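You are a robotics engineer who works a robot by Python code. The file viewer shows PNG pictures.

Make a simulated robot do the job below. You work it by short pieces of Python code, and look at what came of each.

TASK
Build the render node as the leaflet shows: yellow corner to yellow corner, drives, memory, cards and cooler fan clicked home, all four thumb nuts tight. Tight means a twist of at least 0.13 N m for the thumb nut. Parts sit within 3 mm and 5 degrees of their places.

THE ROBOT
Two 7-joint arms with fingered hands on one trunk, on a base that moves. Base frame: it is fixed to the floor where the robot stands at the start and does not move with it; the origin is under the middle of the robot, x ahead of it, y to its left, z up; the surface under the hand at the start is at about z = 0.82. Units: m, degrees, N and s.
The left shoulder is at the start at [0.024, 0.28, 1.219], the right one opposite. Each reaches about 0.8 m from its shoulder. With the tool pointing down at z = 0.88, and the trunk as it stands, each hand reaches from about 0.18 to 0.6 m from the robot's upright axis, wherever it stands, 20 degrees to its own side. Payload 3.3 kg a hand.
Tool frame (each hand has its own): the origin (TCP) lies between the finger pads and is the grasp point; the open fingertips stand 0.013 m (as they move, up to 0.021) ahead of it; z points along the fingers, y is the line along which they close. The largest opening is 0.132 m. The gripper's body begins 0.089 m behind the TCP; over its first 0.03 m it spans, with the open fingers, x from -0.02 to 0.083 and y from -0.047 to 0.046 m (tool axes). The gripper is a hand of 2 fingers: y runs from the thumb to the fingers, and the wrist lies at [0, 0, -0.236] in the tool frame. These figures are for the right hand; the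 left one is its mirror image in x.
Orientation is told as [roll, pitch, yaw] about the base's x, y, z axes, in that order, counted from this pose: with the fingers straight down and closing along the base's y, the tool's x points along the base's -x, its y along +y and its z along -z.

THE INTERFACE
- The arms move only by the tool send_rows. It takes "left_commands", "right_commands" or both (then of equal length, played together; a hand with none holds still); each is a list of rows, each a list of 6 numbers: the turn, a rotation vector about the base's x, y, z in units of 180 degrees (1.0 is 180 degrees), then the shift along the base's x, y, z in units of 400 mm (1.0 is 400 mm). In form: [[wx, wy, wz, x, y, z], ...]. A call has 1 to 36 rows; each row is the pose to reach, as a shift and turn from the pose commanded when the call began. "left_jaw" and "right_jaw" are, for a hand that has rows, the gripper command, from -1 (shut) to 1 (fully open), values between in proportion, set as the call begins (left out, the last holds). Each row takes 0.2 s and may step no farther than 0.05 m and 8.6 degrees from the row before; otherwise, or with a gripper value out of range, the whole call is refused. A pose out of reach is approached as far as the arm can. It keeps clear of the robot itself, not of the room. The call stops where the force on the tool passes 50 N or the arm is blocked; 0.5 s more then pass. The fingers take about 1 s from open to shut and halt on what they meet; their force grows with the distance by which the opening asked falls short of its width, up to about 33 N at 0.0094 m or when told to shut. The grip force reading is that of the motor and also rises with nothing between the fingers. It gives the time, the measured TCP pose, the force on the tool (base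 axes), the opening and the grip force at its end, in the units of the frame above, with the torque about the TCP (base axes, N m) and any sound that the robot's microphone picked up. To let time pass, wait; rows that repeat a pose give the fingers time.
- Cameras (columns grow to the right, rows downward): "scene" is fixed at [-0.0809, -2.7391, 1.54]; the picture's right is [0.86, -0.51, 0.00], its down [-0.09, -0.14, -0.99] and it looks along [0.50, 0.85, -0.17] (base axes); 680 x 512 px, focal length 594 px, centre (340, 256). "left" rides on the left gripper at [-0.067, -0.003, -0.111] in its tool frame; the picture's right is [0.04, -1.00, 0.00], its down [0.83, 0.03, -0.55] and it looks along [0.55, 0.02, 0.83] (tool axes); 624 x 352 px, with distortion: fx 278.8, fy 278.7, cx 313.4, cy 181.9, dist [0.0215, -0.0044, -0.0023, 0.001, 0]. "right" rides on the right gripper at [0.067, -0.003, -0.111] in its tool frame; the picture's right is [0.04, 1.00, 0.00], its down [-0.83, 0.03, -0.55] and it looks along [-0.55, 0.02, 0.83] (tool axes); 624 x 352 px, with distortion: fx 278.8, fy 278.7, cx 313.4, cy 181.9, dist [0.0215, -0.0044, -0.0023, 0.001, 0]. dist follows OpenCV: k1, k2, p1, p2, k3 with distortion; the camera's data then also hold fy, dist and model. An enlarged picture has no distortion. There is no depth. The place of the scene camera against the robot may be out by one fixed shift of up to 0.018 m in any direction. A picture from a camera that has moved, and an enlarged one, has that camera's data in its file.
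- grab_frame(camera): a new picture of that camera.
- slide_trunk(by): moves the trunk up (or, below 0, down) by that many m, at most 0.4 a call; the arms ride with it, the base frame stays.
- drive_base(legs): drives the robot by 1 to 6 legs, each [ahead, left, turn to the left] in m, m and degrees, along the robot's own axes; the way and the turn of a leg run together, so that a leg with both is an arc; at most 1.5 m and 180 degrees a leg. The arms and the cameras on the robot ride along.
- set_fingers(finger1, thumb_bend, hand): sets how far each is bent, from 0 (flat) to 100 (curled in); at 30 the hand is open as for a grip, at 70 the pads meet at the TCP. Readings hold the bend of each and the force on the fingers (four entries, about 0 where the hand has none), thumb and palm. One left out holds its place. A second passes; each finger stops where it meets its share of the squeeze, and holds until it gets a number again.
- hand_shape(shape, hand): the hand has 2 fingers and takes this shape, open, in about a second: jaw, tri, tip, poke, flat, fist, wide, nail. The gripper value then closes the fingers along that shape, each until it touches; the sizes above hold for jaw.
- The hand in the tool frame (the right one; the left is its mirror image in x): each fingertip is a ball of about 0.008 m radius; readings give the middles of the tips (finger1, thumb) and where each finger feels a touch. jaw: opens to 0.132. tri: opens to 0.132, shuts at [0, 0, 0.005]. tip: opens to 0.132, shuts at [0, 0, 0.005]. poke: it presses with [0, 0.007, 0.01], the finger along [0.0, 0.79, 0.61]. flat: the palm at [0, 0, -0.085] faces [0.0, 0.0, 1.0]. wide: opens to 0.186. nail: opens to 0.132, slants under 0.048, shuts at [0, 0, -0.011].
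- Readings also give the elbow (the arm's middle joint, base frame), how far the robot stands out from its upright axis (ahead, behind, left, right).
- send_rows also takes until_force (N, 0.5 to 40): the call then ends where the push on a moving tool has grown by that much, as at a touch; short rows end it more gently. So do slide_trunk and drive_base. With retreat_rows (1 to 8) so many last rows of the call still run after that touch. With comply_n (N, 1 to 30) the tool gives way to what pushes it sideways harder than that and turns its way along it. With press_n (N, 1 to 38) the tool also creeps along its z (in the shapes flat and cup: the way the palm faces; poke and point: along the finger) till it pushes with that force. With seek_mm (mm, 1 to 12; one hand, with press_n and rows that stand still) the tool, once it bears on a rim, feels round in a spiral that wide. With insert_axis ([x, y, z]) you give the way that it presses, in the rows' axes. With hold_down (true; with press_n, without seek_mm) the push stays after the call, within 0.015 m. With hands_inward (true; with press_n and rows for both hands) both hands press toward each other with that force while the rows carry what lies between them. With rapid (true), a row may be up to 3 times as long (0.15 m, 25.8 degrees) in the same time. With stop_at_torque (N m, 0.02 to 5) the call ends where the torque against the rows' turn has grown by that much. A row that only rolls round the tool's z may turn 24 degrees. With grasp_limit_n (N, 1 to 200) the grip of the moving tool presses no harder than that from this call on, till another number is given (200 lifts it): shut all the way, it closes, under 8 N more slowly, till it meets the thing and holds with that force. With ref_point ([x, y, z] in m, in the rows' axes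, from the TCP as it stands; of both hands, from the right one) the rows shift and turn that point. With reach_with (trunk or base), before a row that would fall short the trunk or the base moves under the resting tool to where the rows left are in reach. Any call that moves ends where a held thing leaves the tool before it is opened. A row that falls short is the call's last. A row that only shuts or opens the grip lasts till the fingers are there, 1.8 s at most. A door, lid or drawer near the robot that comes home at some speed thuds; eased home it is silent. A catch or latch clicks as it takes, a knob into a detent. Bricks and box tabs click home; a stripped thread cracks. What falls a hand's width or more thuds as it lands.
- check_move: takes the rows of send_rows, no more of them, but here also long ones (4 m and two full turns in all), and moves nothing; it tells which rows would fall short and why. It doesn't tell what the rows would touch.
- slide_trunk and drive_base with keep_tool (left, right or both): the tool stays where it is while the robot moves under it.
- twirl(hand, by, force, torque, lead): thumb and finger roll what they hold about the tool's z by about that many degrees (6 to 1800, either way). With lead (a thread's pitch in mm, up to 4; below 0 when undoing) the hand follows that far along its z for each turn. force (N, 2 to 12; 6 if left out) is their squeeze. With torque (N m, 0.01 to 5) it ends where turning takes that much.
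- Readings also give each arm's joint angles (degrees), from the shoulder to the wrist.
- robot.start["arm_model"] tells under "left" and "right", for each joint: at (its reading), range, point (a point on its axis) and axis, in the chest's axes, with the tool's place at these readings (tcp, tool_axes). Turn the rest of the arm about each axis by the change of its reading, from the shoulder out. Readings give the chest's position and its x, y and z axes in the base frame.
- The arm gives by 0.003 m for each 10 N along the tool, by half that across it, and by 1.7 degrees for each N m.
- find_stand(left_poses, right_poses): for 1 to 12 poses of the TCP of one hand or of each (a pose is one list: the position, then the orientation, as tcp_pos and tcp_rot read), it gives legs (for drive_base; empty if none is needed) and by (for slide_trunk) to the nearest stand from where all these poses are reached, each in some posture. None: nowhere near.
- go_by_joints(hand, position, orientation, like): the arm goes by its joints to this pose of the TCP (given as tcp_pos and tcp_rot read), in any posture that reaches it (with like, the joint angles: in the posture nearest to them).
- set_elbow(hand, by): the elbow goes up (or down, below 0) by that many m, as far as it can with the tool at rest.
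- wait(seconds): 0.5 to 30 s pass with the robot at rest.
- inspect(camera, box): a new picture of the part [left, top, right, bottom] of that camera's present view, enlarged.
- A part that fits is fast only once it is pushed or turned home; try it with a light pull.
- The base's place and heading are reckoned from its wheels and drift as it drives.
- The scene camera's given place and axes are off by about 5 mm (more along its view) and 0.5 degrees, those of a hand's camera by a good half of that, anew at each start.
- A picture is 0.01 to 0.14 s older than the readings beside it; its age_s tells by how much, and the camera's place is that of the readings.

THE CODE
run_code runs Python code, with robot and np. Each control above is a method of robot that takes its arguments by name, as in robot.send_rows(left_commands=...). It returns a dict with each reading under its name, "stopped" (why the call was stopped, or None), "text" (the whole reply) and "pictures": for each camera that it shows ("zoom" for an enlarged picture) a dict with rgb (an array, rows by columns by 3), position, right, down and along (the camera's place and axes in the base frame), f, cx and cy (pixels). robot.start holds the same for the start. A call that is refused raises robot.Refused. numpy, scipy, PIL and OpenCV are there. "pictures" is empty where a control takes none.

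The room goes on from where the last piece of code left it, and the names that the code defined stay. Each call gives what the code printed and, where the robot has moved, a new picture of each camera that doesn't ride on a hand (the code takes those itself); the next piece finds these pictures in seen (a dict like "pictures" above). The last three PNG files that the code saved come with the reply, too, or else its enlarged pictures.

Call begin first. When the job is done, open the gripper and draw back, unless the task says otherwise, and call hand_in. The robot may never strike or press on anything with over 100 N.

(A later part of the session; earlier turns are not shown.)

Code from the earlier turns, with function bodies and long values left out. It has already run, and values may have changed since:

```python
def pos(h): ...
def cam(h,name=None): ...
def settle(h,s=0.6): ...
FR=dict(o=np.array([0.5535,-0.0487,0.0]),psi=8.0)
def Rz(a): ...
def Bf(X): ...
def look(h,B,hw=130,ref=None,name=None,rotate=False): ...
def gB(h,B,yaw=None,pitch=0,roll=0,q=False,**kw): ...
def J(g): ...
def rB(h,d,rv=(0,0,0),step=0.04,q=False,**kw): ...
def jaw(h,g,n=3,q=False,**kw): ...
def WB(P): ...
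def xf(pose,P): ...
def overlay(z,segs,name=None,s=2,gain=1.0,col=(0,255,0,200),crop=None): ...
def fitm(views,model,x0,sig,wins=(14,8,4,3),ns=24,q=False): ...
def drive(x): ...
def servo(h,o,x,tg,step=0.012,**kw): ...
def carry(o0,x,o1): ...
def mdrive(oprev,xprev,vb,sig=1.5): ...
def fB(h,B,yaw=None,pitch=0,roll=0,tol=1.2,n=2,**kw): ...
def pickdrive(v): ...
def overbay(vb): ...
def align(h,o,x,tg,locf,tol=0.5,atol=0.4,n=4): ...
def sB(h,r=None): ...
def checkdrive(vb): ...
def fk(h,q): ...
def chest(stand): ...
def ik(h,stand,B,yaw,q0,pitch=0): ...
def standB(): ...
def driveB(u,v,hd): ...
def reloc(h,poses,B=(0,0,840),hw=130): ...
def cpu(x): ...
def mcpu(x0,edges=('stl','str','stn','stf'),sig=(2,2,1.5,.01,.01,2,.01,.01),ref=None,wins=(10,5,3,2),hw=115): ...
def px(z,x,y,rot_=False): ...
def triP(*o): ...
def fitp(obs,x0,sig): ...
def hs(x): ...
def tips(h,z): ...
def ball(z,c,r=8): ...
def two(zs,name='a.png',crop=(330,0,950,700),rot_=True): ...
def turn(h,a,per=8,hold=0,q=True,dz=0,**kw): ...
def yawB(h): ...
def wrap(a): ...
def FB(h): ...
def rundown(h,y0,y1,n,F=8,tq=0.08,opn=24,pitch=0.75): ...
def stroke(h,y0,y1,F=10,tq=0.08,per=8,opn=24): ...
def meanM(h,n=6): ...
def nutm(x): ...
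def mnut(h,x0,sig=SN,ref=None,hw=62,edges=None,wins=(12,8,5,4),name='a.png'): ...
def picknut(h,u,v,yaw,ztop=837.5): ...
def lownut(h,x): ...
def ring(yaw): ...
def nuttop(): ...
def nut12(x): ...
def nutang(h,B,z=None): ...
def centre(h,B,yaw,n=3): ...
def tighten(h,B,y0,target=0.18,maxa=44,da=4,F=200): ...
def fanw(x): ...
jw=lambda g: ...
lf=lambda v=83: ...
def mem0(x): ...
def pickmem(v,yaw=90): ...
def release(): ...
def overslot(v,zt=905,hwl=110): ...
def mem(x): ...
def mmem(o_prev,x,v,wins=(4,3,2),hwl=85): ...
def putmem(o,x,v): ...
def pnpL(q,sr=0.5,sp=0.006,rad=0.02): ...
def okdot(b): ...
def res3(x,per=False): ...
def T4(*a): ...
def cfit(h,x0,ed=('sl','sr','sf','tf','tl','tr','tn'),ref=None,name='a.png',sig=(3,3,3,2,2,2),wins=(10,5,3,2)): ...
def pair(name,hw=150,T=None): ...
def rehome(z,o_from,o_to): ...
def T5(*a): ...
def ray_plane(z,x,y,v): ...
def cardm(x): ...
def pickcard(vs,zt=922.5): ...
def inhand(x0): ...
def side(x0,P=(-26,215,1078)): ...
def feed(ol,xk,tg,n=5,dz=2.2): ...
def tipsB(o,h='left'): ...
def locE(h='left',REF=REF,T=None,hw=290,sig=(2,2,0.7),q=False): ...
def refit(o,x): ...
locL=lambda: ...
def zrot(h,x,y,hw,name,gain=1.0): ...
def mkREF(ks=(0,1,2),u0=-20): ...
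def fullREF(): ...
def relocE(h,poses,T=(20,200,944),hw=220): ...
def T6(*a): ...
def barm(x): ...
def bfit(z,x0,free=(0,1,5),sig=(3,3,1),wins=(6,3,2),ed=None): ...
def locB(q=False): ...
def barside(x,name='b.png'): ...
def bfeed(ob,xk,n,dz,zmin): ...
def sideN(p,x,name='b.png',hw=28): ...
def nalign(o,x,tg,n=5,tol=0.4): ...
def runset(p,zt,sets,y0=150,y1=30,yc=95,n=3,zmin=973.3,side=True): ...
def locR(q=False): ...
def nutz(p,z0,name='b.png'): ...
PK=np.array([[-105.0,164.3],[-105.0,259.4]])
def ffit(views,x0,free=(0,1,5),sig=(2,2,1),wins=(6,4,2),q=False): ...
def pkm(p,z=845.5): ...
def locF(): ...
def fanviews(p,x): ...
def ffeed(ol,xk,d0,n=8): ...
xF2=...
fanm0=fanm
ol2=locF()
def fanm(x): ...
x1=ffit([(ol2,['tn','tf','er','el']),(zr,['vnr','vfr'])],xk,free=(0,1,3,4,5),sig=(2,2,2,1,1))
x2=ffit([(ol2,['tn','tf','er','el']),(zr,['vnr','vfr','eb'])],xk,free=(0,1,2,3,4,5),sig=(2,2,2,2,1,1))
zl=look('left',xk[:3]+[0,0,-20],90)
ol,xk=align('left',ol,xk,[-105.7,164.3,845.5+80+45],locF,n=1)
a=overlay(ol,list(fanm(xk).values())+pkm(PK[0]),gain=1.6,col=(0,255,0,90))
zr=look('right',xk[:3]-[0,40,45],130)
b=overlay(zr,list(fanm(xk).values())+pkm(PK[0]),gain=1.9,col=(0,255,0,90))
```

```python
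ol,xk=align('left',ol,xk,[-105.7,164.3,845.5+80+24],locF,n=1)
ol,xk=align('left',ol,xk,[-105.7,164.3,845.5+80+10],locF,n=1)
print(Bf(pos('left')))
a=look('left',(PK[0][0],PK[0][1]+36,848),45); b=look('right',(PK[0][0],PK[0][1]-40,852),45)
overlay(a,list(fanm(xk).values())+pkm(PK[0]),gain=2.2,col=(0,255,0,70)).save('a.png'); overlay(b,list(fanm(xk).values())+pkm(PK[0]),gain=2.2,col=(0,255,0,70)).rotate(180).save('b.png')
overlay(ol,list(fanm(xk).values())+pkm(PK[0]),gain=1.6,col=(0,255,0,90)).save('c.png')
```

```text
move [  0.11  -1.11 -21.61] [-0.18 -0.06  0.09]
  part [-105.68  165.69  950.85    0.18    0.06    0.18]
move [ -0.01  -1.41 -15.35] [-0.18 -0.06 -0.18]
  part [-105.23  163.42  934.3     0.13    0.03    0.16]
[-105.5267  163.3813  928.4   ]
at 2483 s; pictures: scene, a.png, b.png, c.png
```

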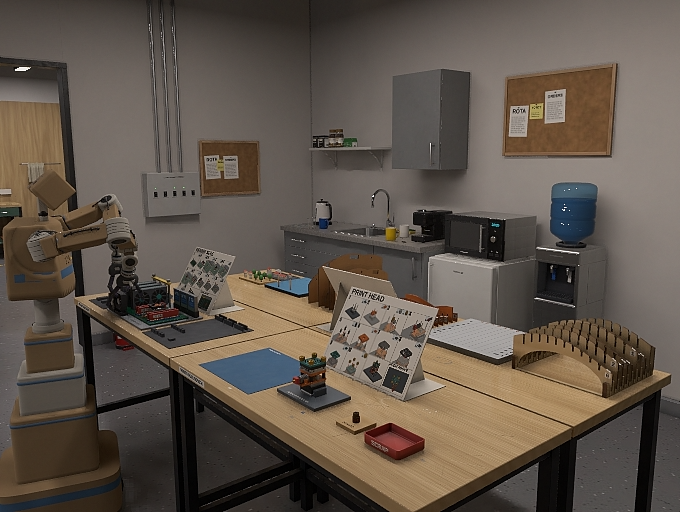

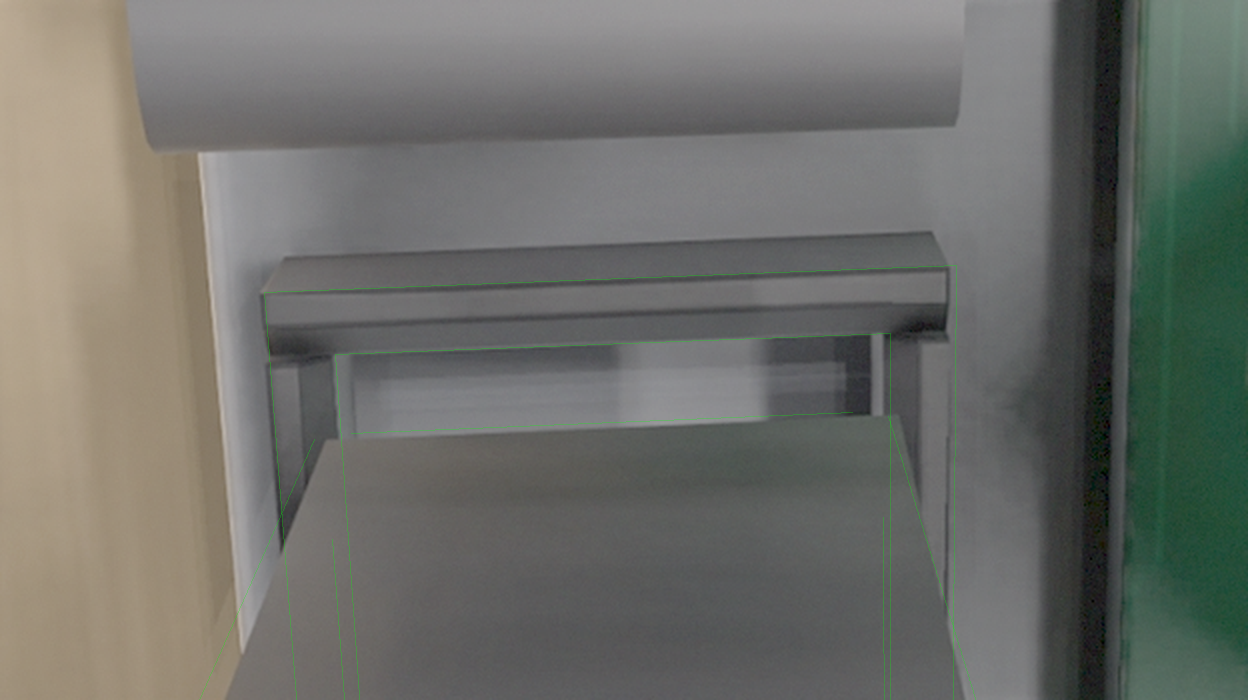

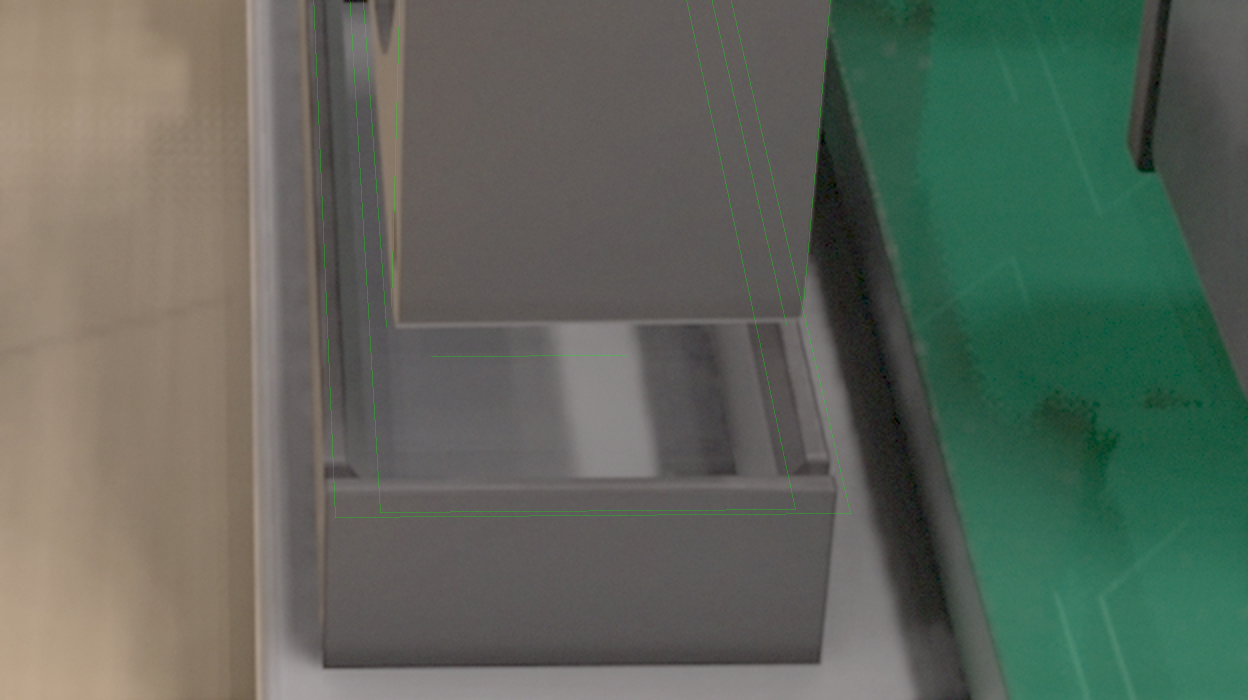

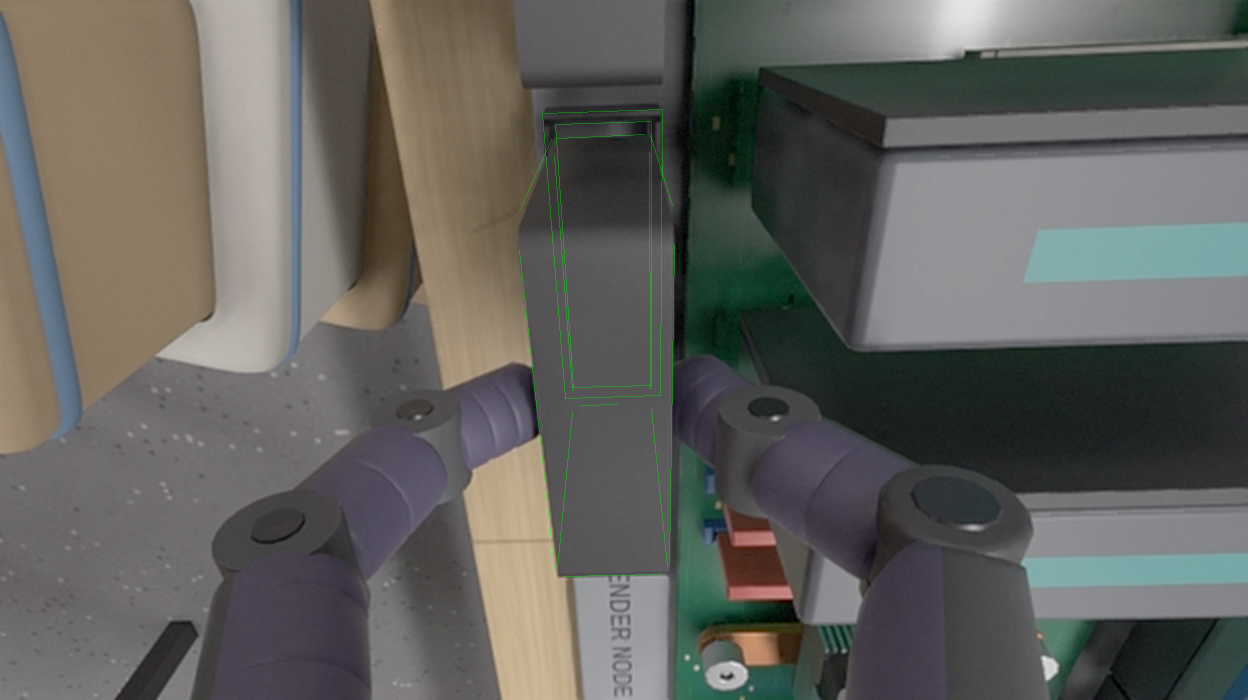

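```python
ol,xk=align('left',ol,xk,[-105.55,164.2,845.5+80+3.5,0,0,-0.25],locF,n=1)
print(Bf(pos('left')))
def fv():
    a=look('left',(PK[0][0],PK[0][1]+36,848),45); b=look('right',(PK[0][0],PK[0][1]-40,852),45)
    overlay(a,list(fanm(xk).values())+pkm(PK[0]),gain=2.2,col=(0,255,0,70)).save('a.png'); overlay(b,list(fanm(xk).values())+pkm(PK[0]),gain=2.2,col=(0,255,0,70)).rotate(180).save('b.png')
fv()
```

```text
move [-0.31  0.77 -5.31] [-0.13 -0.03 -0.41]
  part [-106.29  164.28  929.11   -0.12   -0.32   -0.31]
[-107.2708  163.9181  922.8   ]
at 2484 s; pictures: scene, a.png, b.png
```

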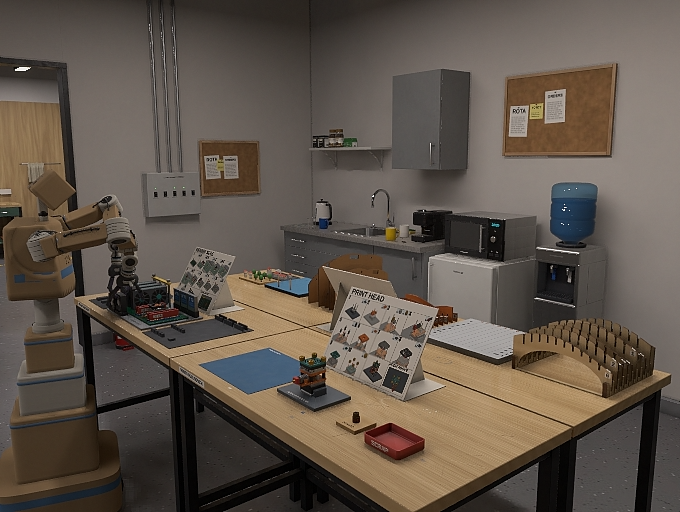

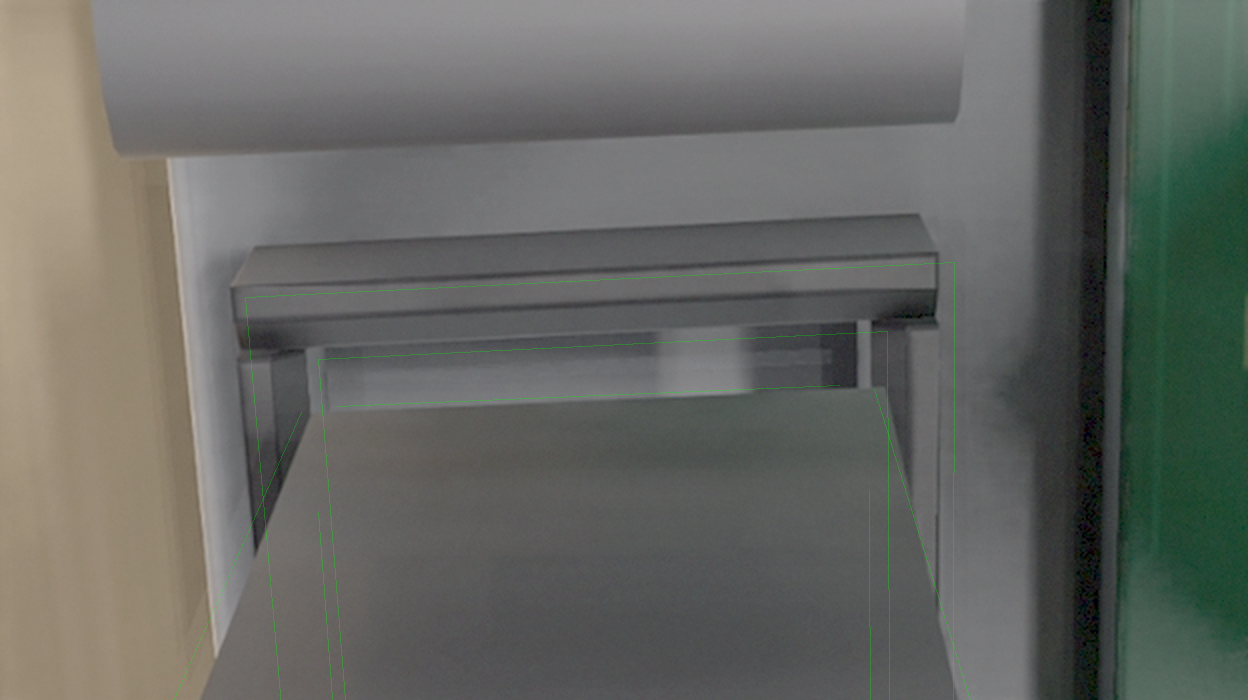

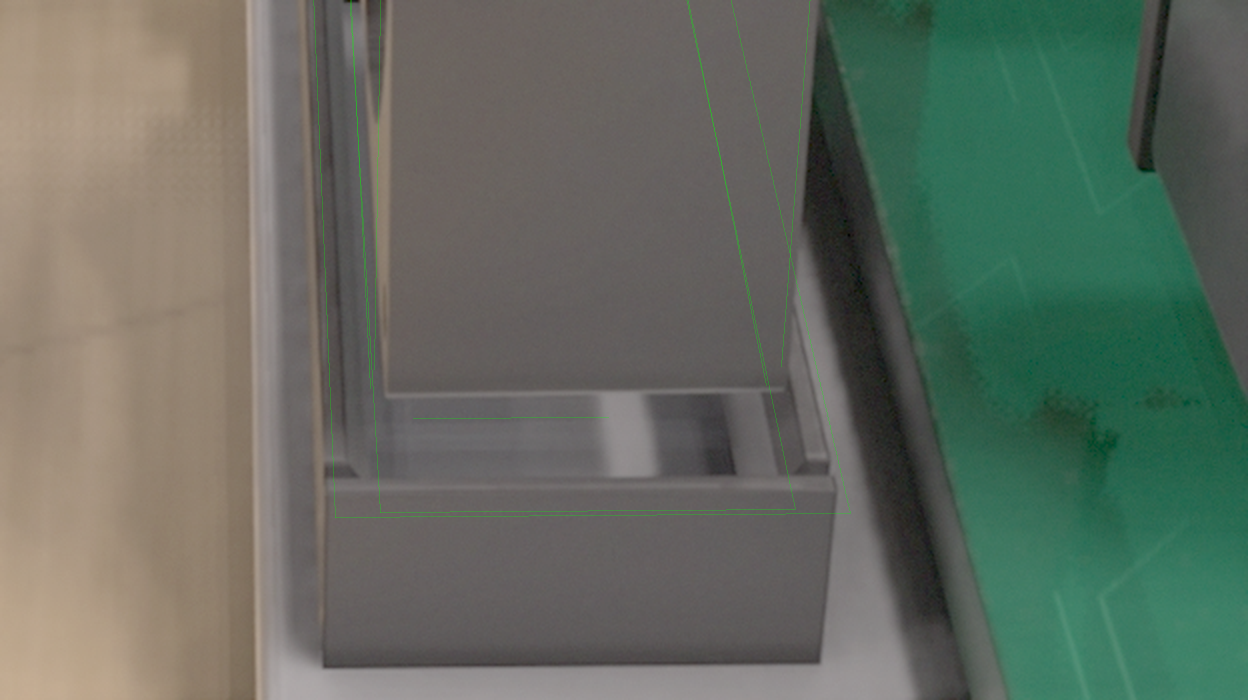

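```python
ol,xk=ffeed(ol,xk,(-0.1,0.6))
fv()
```

```text
[-106.05  164.    928.01   -0.12   -0.36   -0.26] [-0.1 -0.2 -1. ] [0.02, 0.02, -0.04] None
[-105.33  164.43  925.26   -0.07   -0.29   -0.32] [-0.2  0.1 -0.8] [0.03, -0.02, 0.03] None
[-104.48  163.54  923.08   -0.14   -0.3    -0.35] [-0.3 -0.2 -1. ] [0.0, 0.05, 0.02] None
[-105.33  164.14  920.76   -0.12   -0.31   -0.3 ] [-0.2 -0.2 -1. ] [0.0, 0.0, 0.0] None
[-106.41  163.72  918.54   -0.1    -0.26   -0.4 ] [ 0.   0.2 -1.1] [0.0, 0.02, -0.01] None
[-106.14  163.97  914.94   -0.     -0.27   -0.36] [ 0.2 -0.3 -0.8] [-0.02, -0.03, 0.03] None
[-104.77  163.27  915.02   -0.03   -0.25   -0.38] [-0.5  0.6  0.4] [-0.03, 0.01, -0.01] STOP
at 2497 s; pictures: scene, a.png, b.png
```

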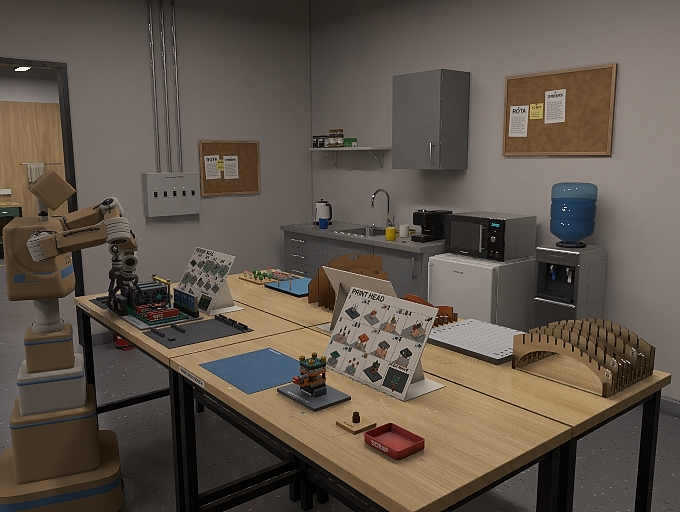

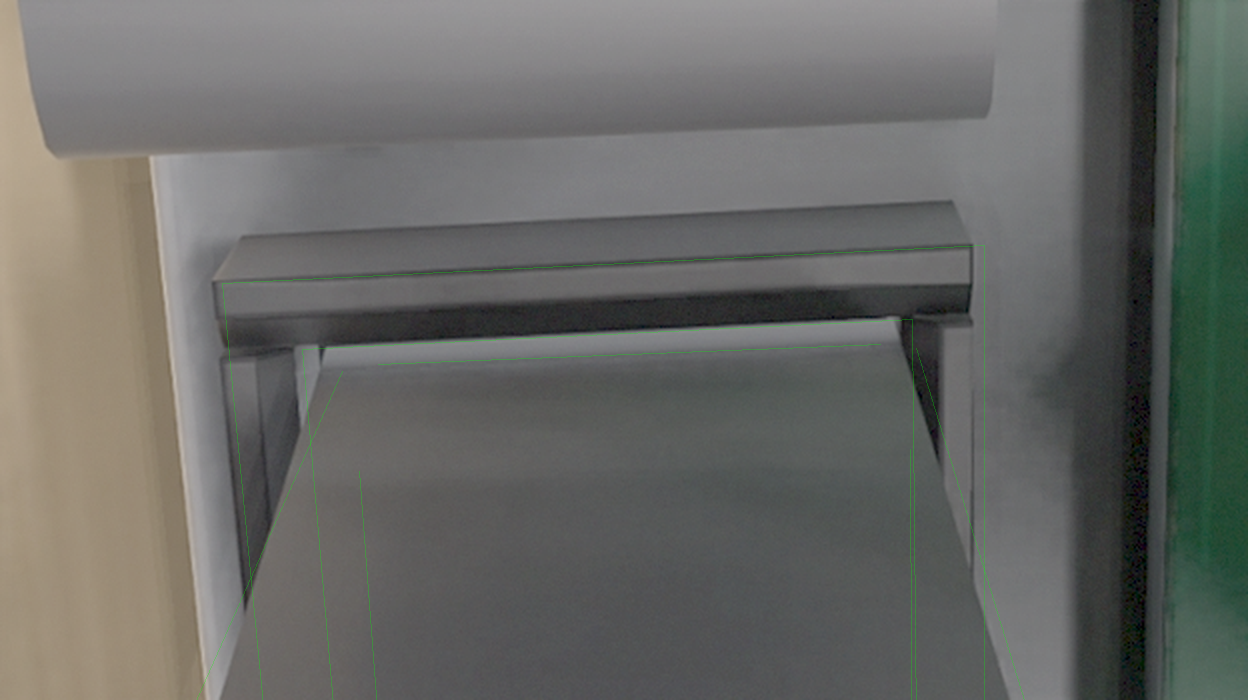

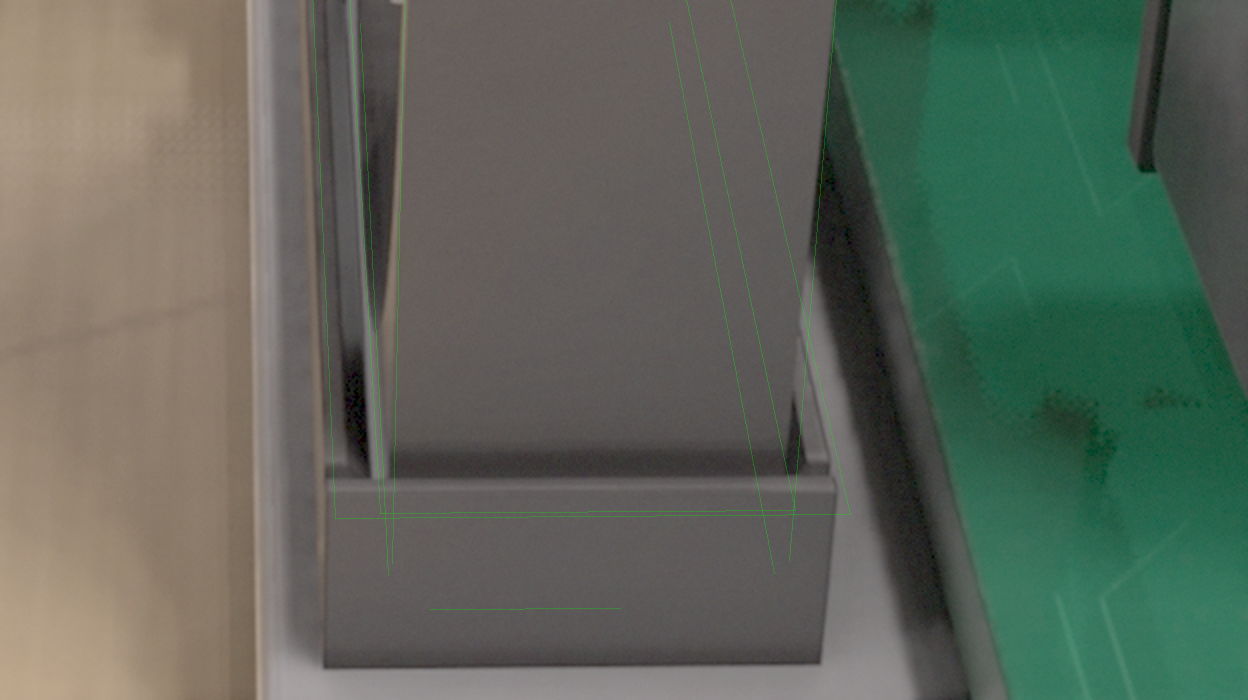

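```python
r=rB('left',(-0.4,0.5,-4),step=0.0008,until_force=5); r2=settle('left',0.8); F=Rz(FR['psi']).T@np.array(r2['left_mean force']); print(F.round(1),r2['left_moment'])
o2=locF(); xk=carry(ol,xk,o2); ol=o2; print(xk.round(2))
zr=look('right',xk[:3]-[0,40,30],110)
b=overlay(zr,list(fanm(xk).values())+list(fanm(xF2).values())[:2]+pkm(PK[0]),gain=1.9,col=(0,255,0,90)); b.rotate(180).save('b.png')
overlay(ol,list(fanm(xk).values())+list(fanm(xF2).values())+pkm(PK[0]),gain=1.6,col=(0,255,0,90)).save('a.png')
```

```text
left t 2498.7 B [-106.2  164.5  906.9] rpy [ 0.  -0.7 90. ] F [-0.9  1.4  1.5] M [-0.01  0.02 -0.02] gap 0.02 grip 10.0 ['stopped in row 6 ( (touch)']
[-0.   1.3  2. ] [0.0, -0.01, 0.02]
[-105.06  163.07  913.5    -0.11   -0.38   -0.33]
at 2500 s; pictures: scene, b.png, a.png
```

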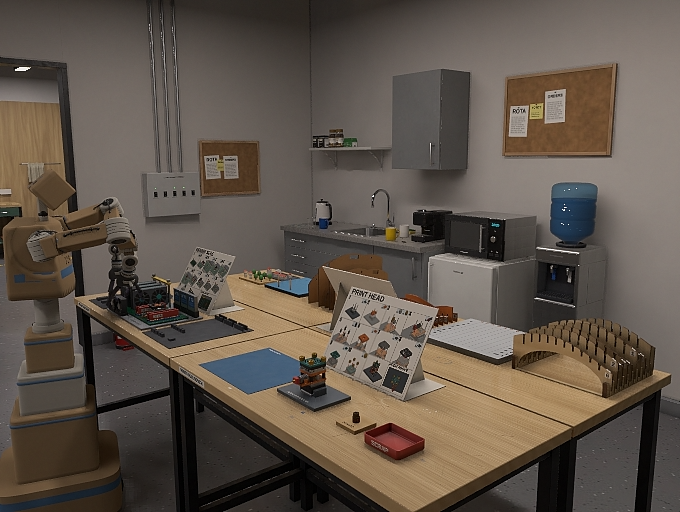

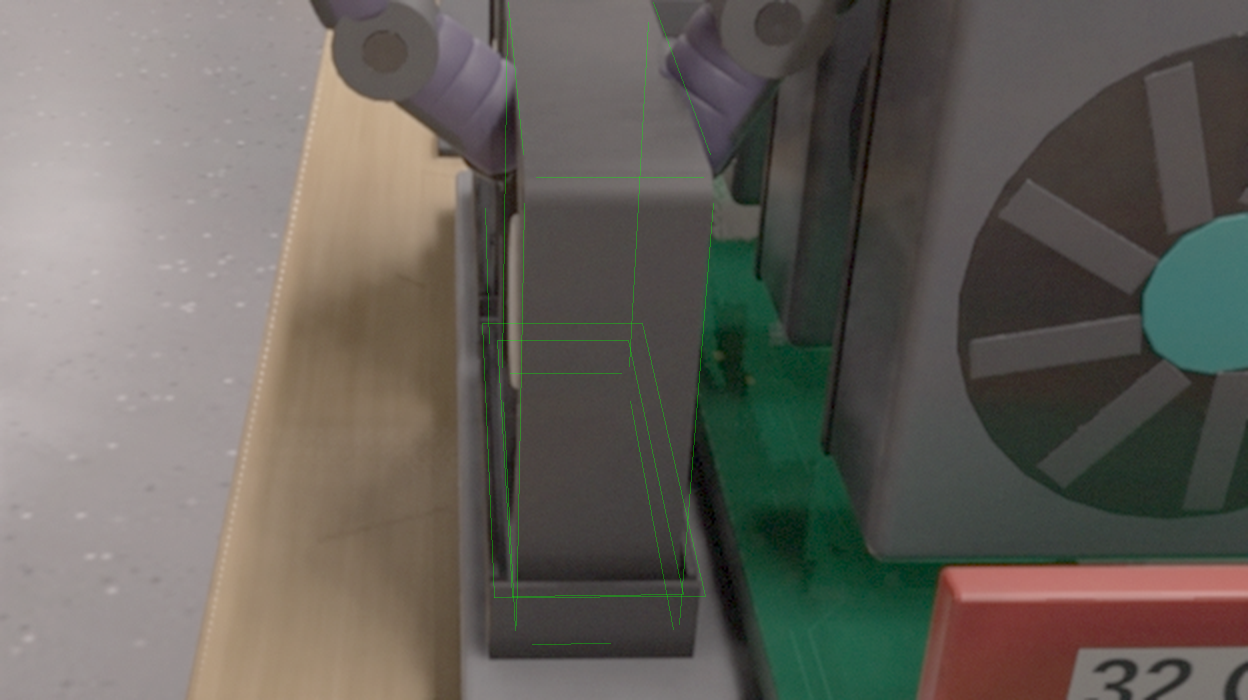

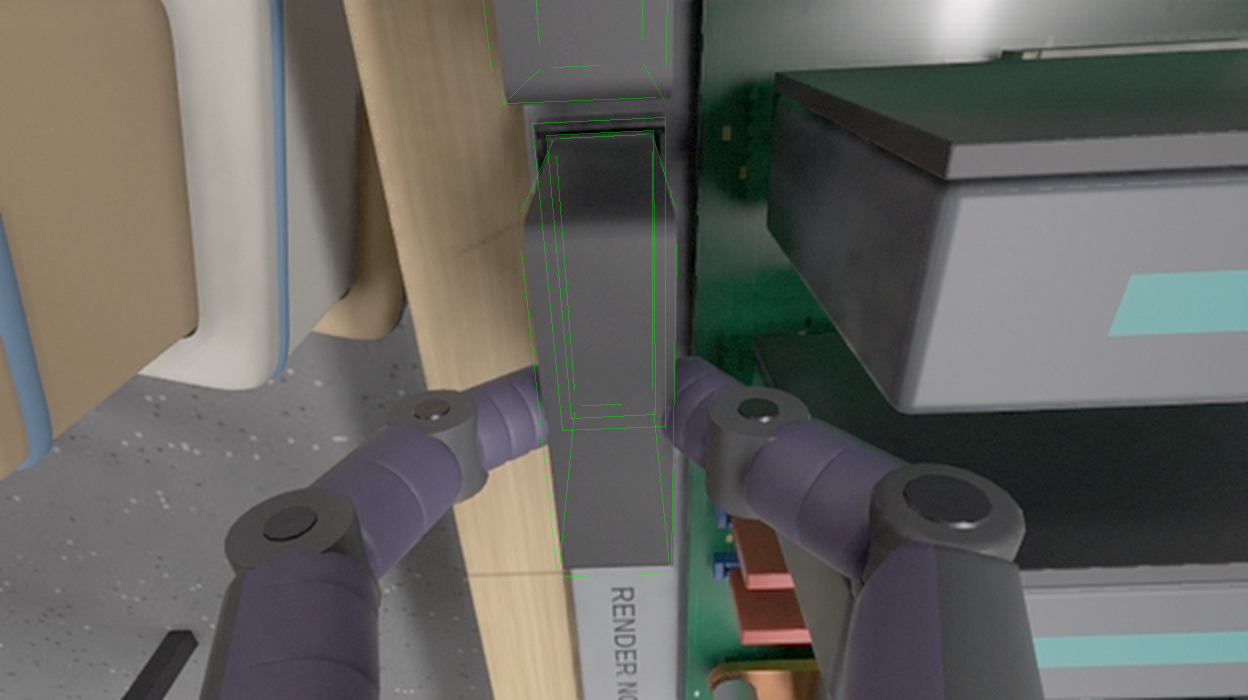

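```python
r=jaw('left',0.032 if J(0.032)>-1 and J(0.032)<0 else 32,4,q=True) if False else None
print(J(32),J(0.032))
```

```text
-0.5151515151515151 -0.9995151515151515
at 2500 s; pictures: none, as the robot has not moved
```

```python
r=jaw('left',32,5)
r=rB('left',(0,0,25),step=0.004,until_force=4)
if not r['stopped']: r=rB('left',(0,0,70),step=0.008,until_force=4)
ol=locF()
xA=np.array([-105.5,164.3,912.4,0,0,0.])
overlay(ol,list(fanm(xA).values())+list(fanm(xF2).values())+pkm(PK[0]),gain=1.6,col=(0,255,0,90)).save('a.png')
zr=look('right',xA[:3]-[0,40,25],120)
b=overlay(zr,list(fanm(xA).values())+list(fanm(xF2).values())[:2]+pkm(PK[0]),gain=1.9,col=(0,255,0,90)); b.rotate(180).save('b.png')
```

```text
left t 2501.2 B [-105.5  162.6  906.5] rpy [ 0.  -0.8 89.9] F [-0.3  0.1 -0.2] M [-0.01 -0.02 -0.01] gap 0.0312 grip 0.0 
left t 2503.1 B [-106.5  162.7  931.1] rpy [ 0.  -0.8 90.1] F [-1.2 -0.7 -0.5] M [0.   0.   0.01] gap 0.0312 grip 0.0 
left t 2506.3 B [-105.4  164.4 1002.7] rpy [ 0.  -0.8 90.1] F [0.3 0.1 0. ] M [-0.02 -0.02  0.01] gap 0.0312 grip 0.1
at 2506 s; pictures: scene, a.png, b.png
```

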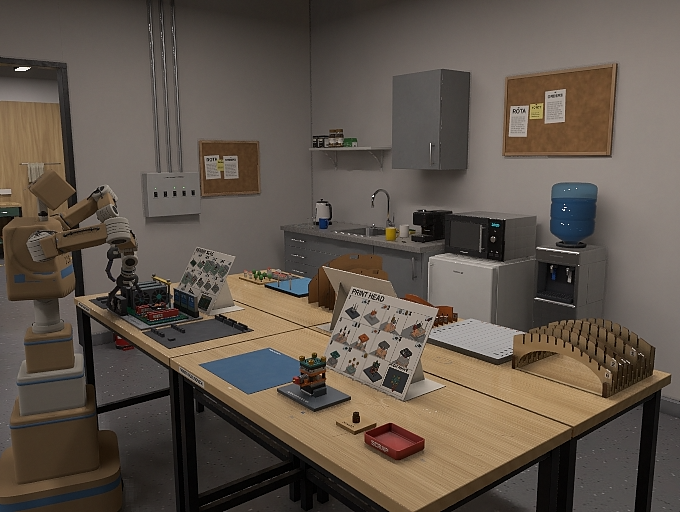

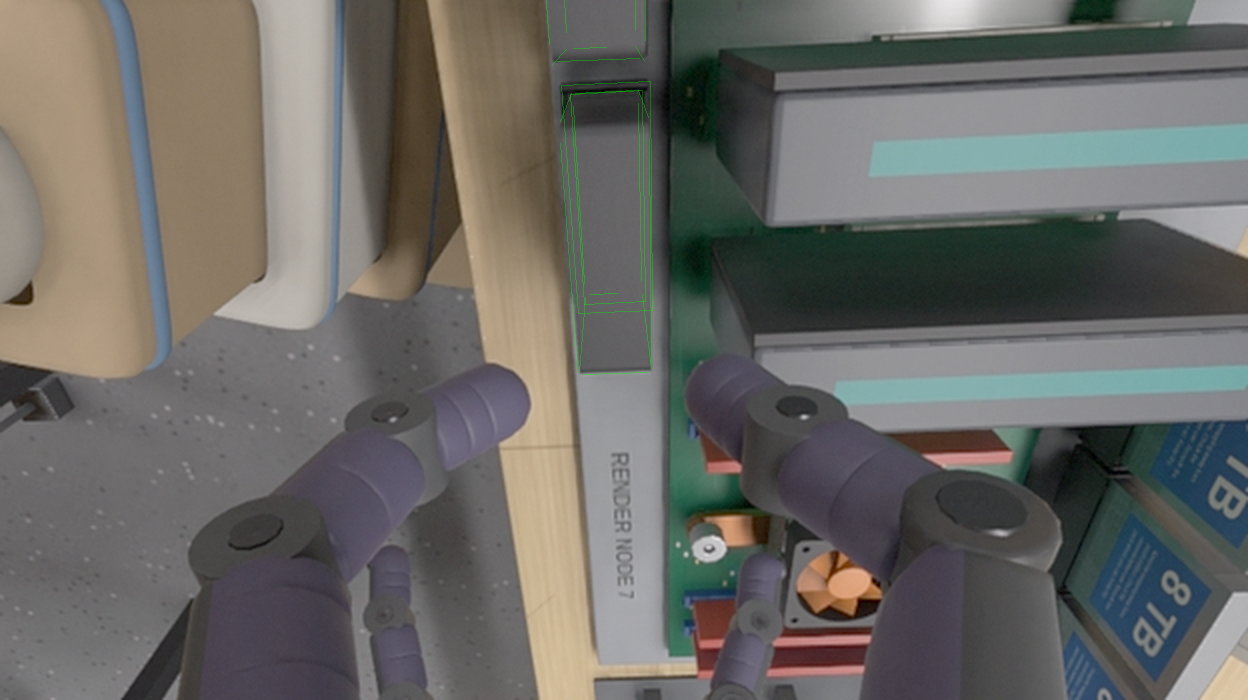

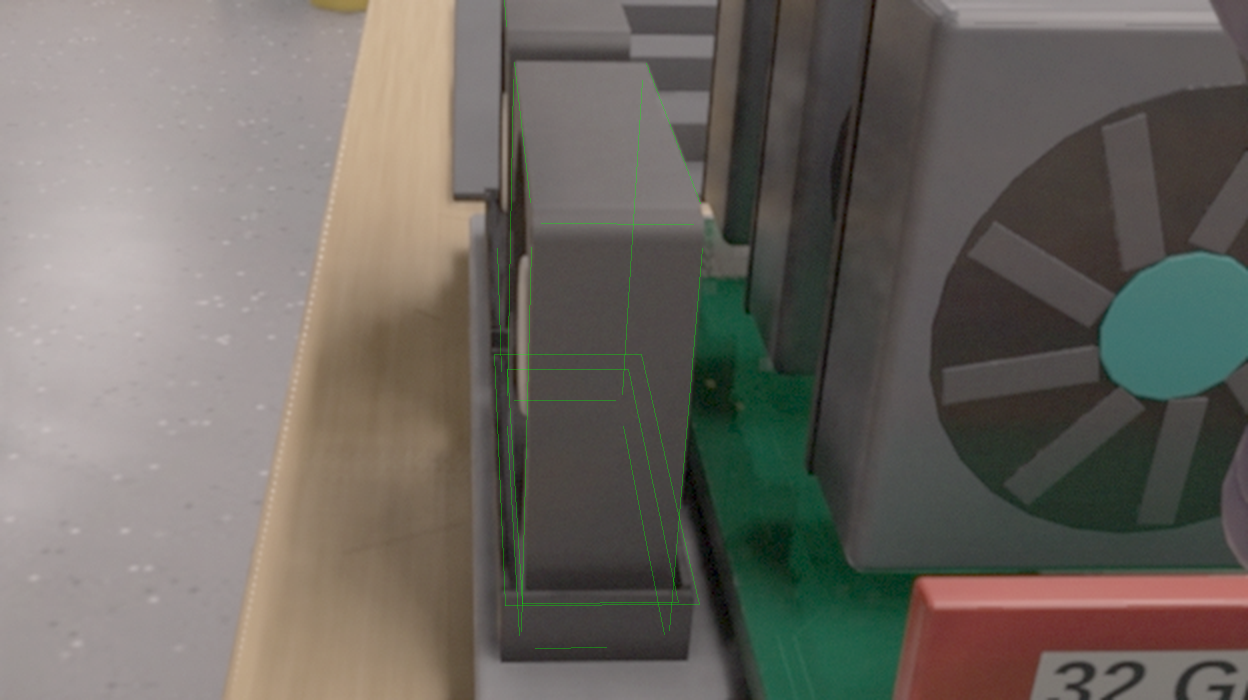

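```python
r=rB('right',(-10,-45,45),step=0.012,until_force=5)
if not r['stopped']: r=rB('right',(0,-60,90),step=0.025)
r=rB('left',(0,20,80),step=0.02)
print(Bf(pos('left')),Bf(pos('right')))
o=cam('left'); o2=cam('right')
from PIL import Image
Image.fromarray(o['rgb']).resize((1248,704)).save('a.png'); Image.fromarray(o2['rgb']).resize((1248,704)).save('b.png')
```

```text
right t 2510.1 B [-134.7   -2.6  969.3] rpy [ -0.1 -27.9  86.1] F [-0.1 -0.6  0.1] M [-0.01 -0.01 -0.03] gap 0.132 grip 0.1 
right t 2511.6 B [-134.7  -65.8 1060. ] rpy [ -0.2 -28.   86. ] F [ 0.4  0.  -0.4] M [ 0.01 -0.02  0.05] gap 0.132 grip 0.1 
left t 2513.1 B [-106.4  183.1 1081.1] rpy [ 0.  -0.6 90.1] F [0.5 0.  0.4] M [ 0.03 -0.   -0.02] gap 0.0312 grip 0.1 
[-106.4144  183.0745 1081.1   ] [-134.9068  -65.2423 1059.6   ]
at 2513 s; pictures: scene, a.png, b.png
```

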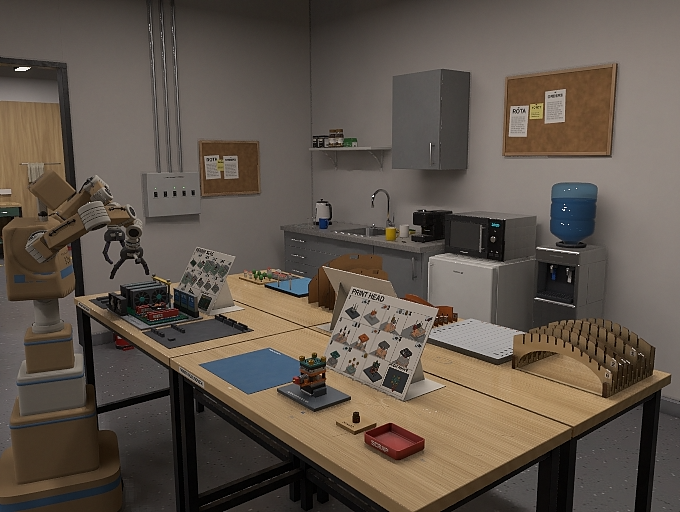

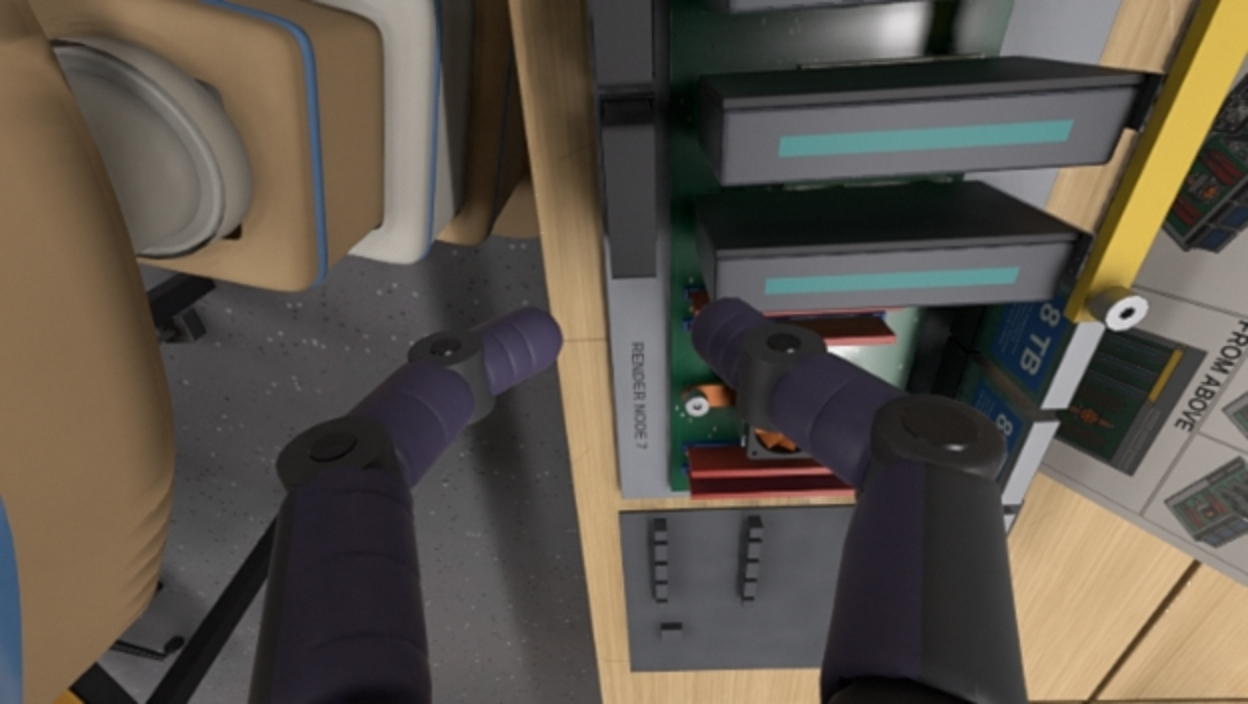

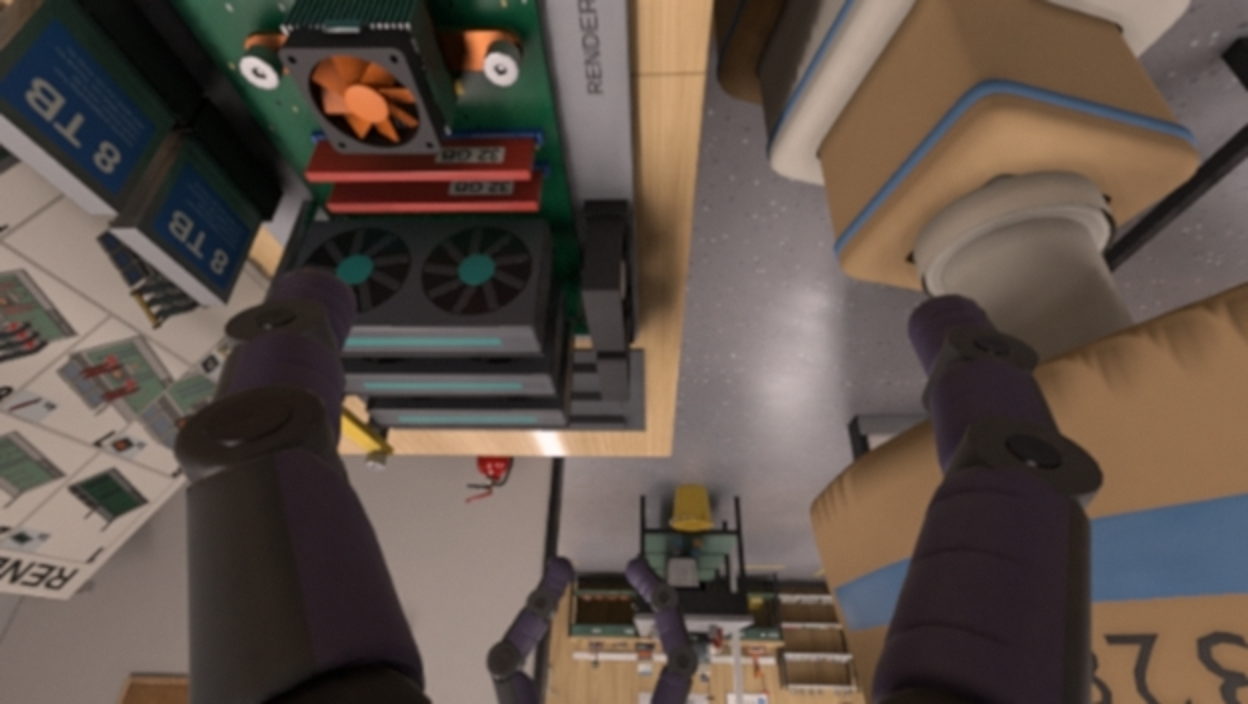

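```python
r=jaw('left',132,5)
r=gB('left',(-60,190,1090),yaw=175,step=0.03)
print(r['text'][:300] if r['stopped'] else '')
o=cam('left'); Image.fromarray(o['rgb']).resize((1248,704)).rotate(180).save('a.png')
```

```text
left t 2515.1 B [-106.4  182.9 1080.7] rpy [-0.1 -0.8 90. ] F [ 0.9 -1.2  0.3] M [-0.01  0.01  0.02] gap 0.1318 grip 0.2 
left t 2517.9 B [ -59.2  190.7 1089.5] rpy [ -0.1   0.  175.1] F [ 0.2 -0.  -0.1] M [-0.05 -0.    0.03] gap 0.1318 grip 0.1
at 2518 s; pictures: scene, a.png
```

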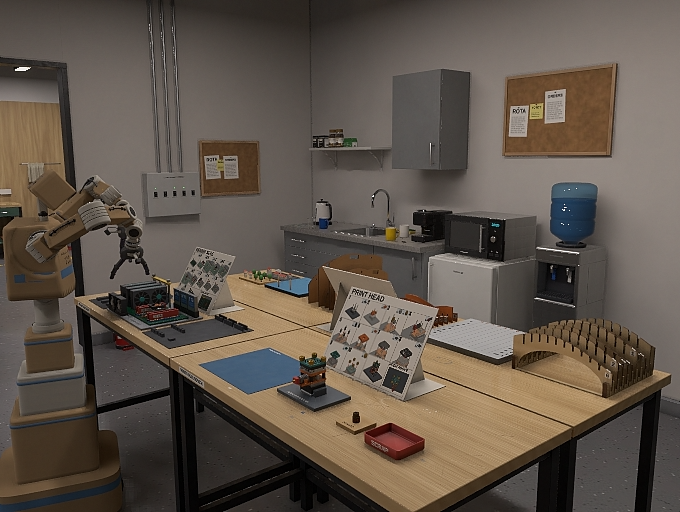

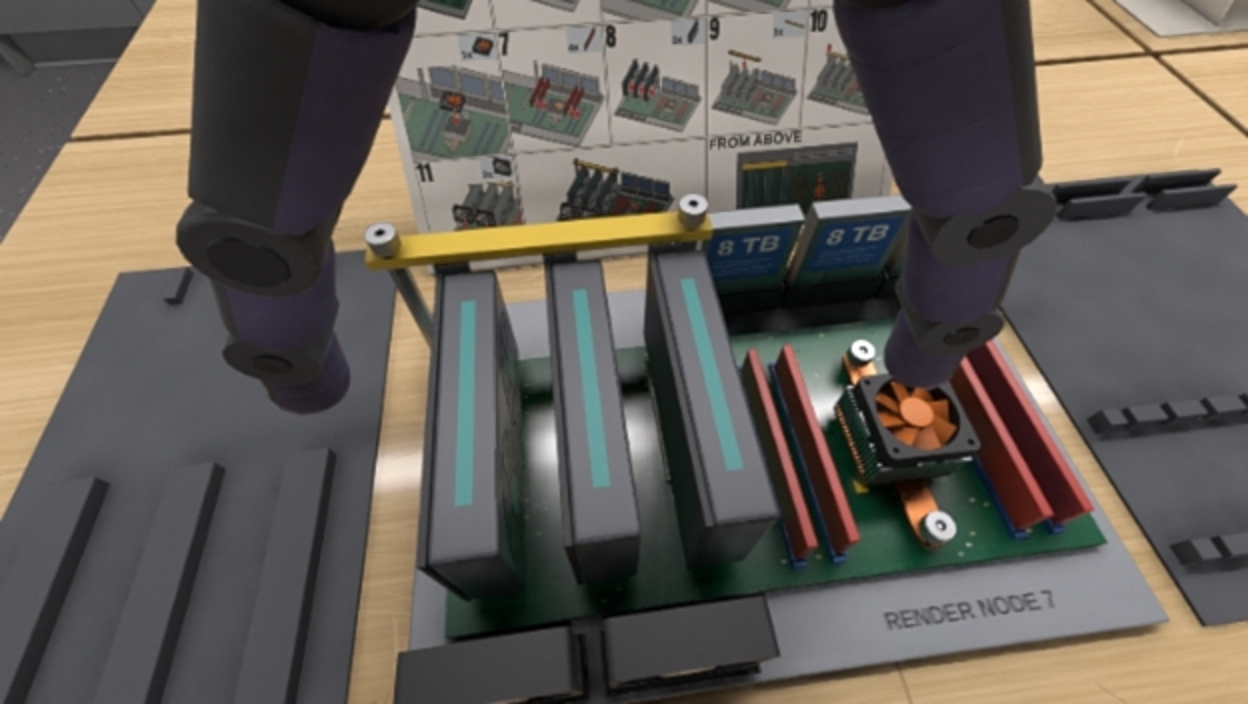

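```python
r=gB('left',(20,170,1130),yaw=175,step=0.03)
o=cam('left'); Image.fromarray(o['rgb']).resize((1248,704)).rotate(180).save('c.png')
z=look('left',(210,200,860),110); Image.fromarray(z['rgb']).rotate(180).save('a.png')
z=look('left',(210,70,860),80); Image.fromarray(z['rgb']).rotate(180).save('b.png')
```

```text
left t 2519.8 B [  19.3  169.4 1130.6] rpy [  0.3   0.3 174.9] F [ 0.4 -0.1 -0.4] M [-0.02  0.   -0.02] gap 0.1318 grip 0.1
at 2520 s; pictures: scene, c.png, a.png, b.png
```

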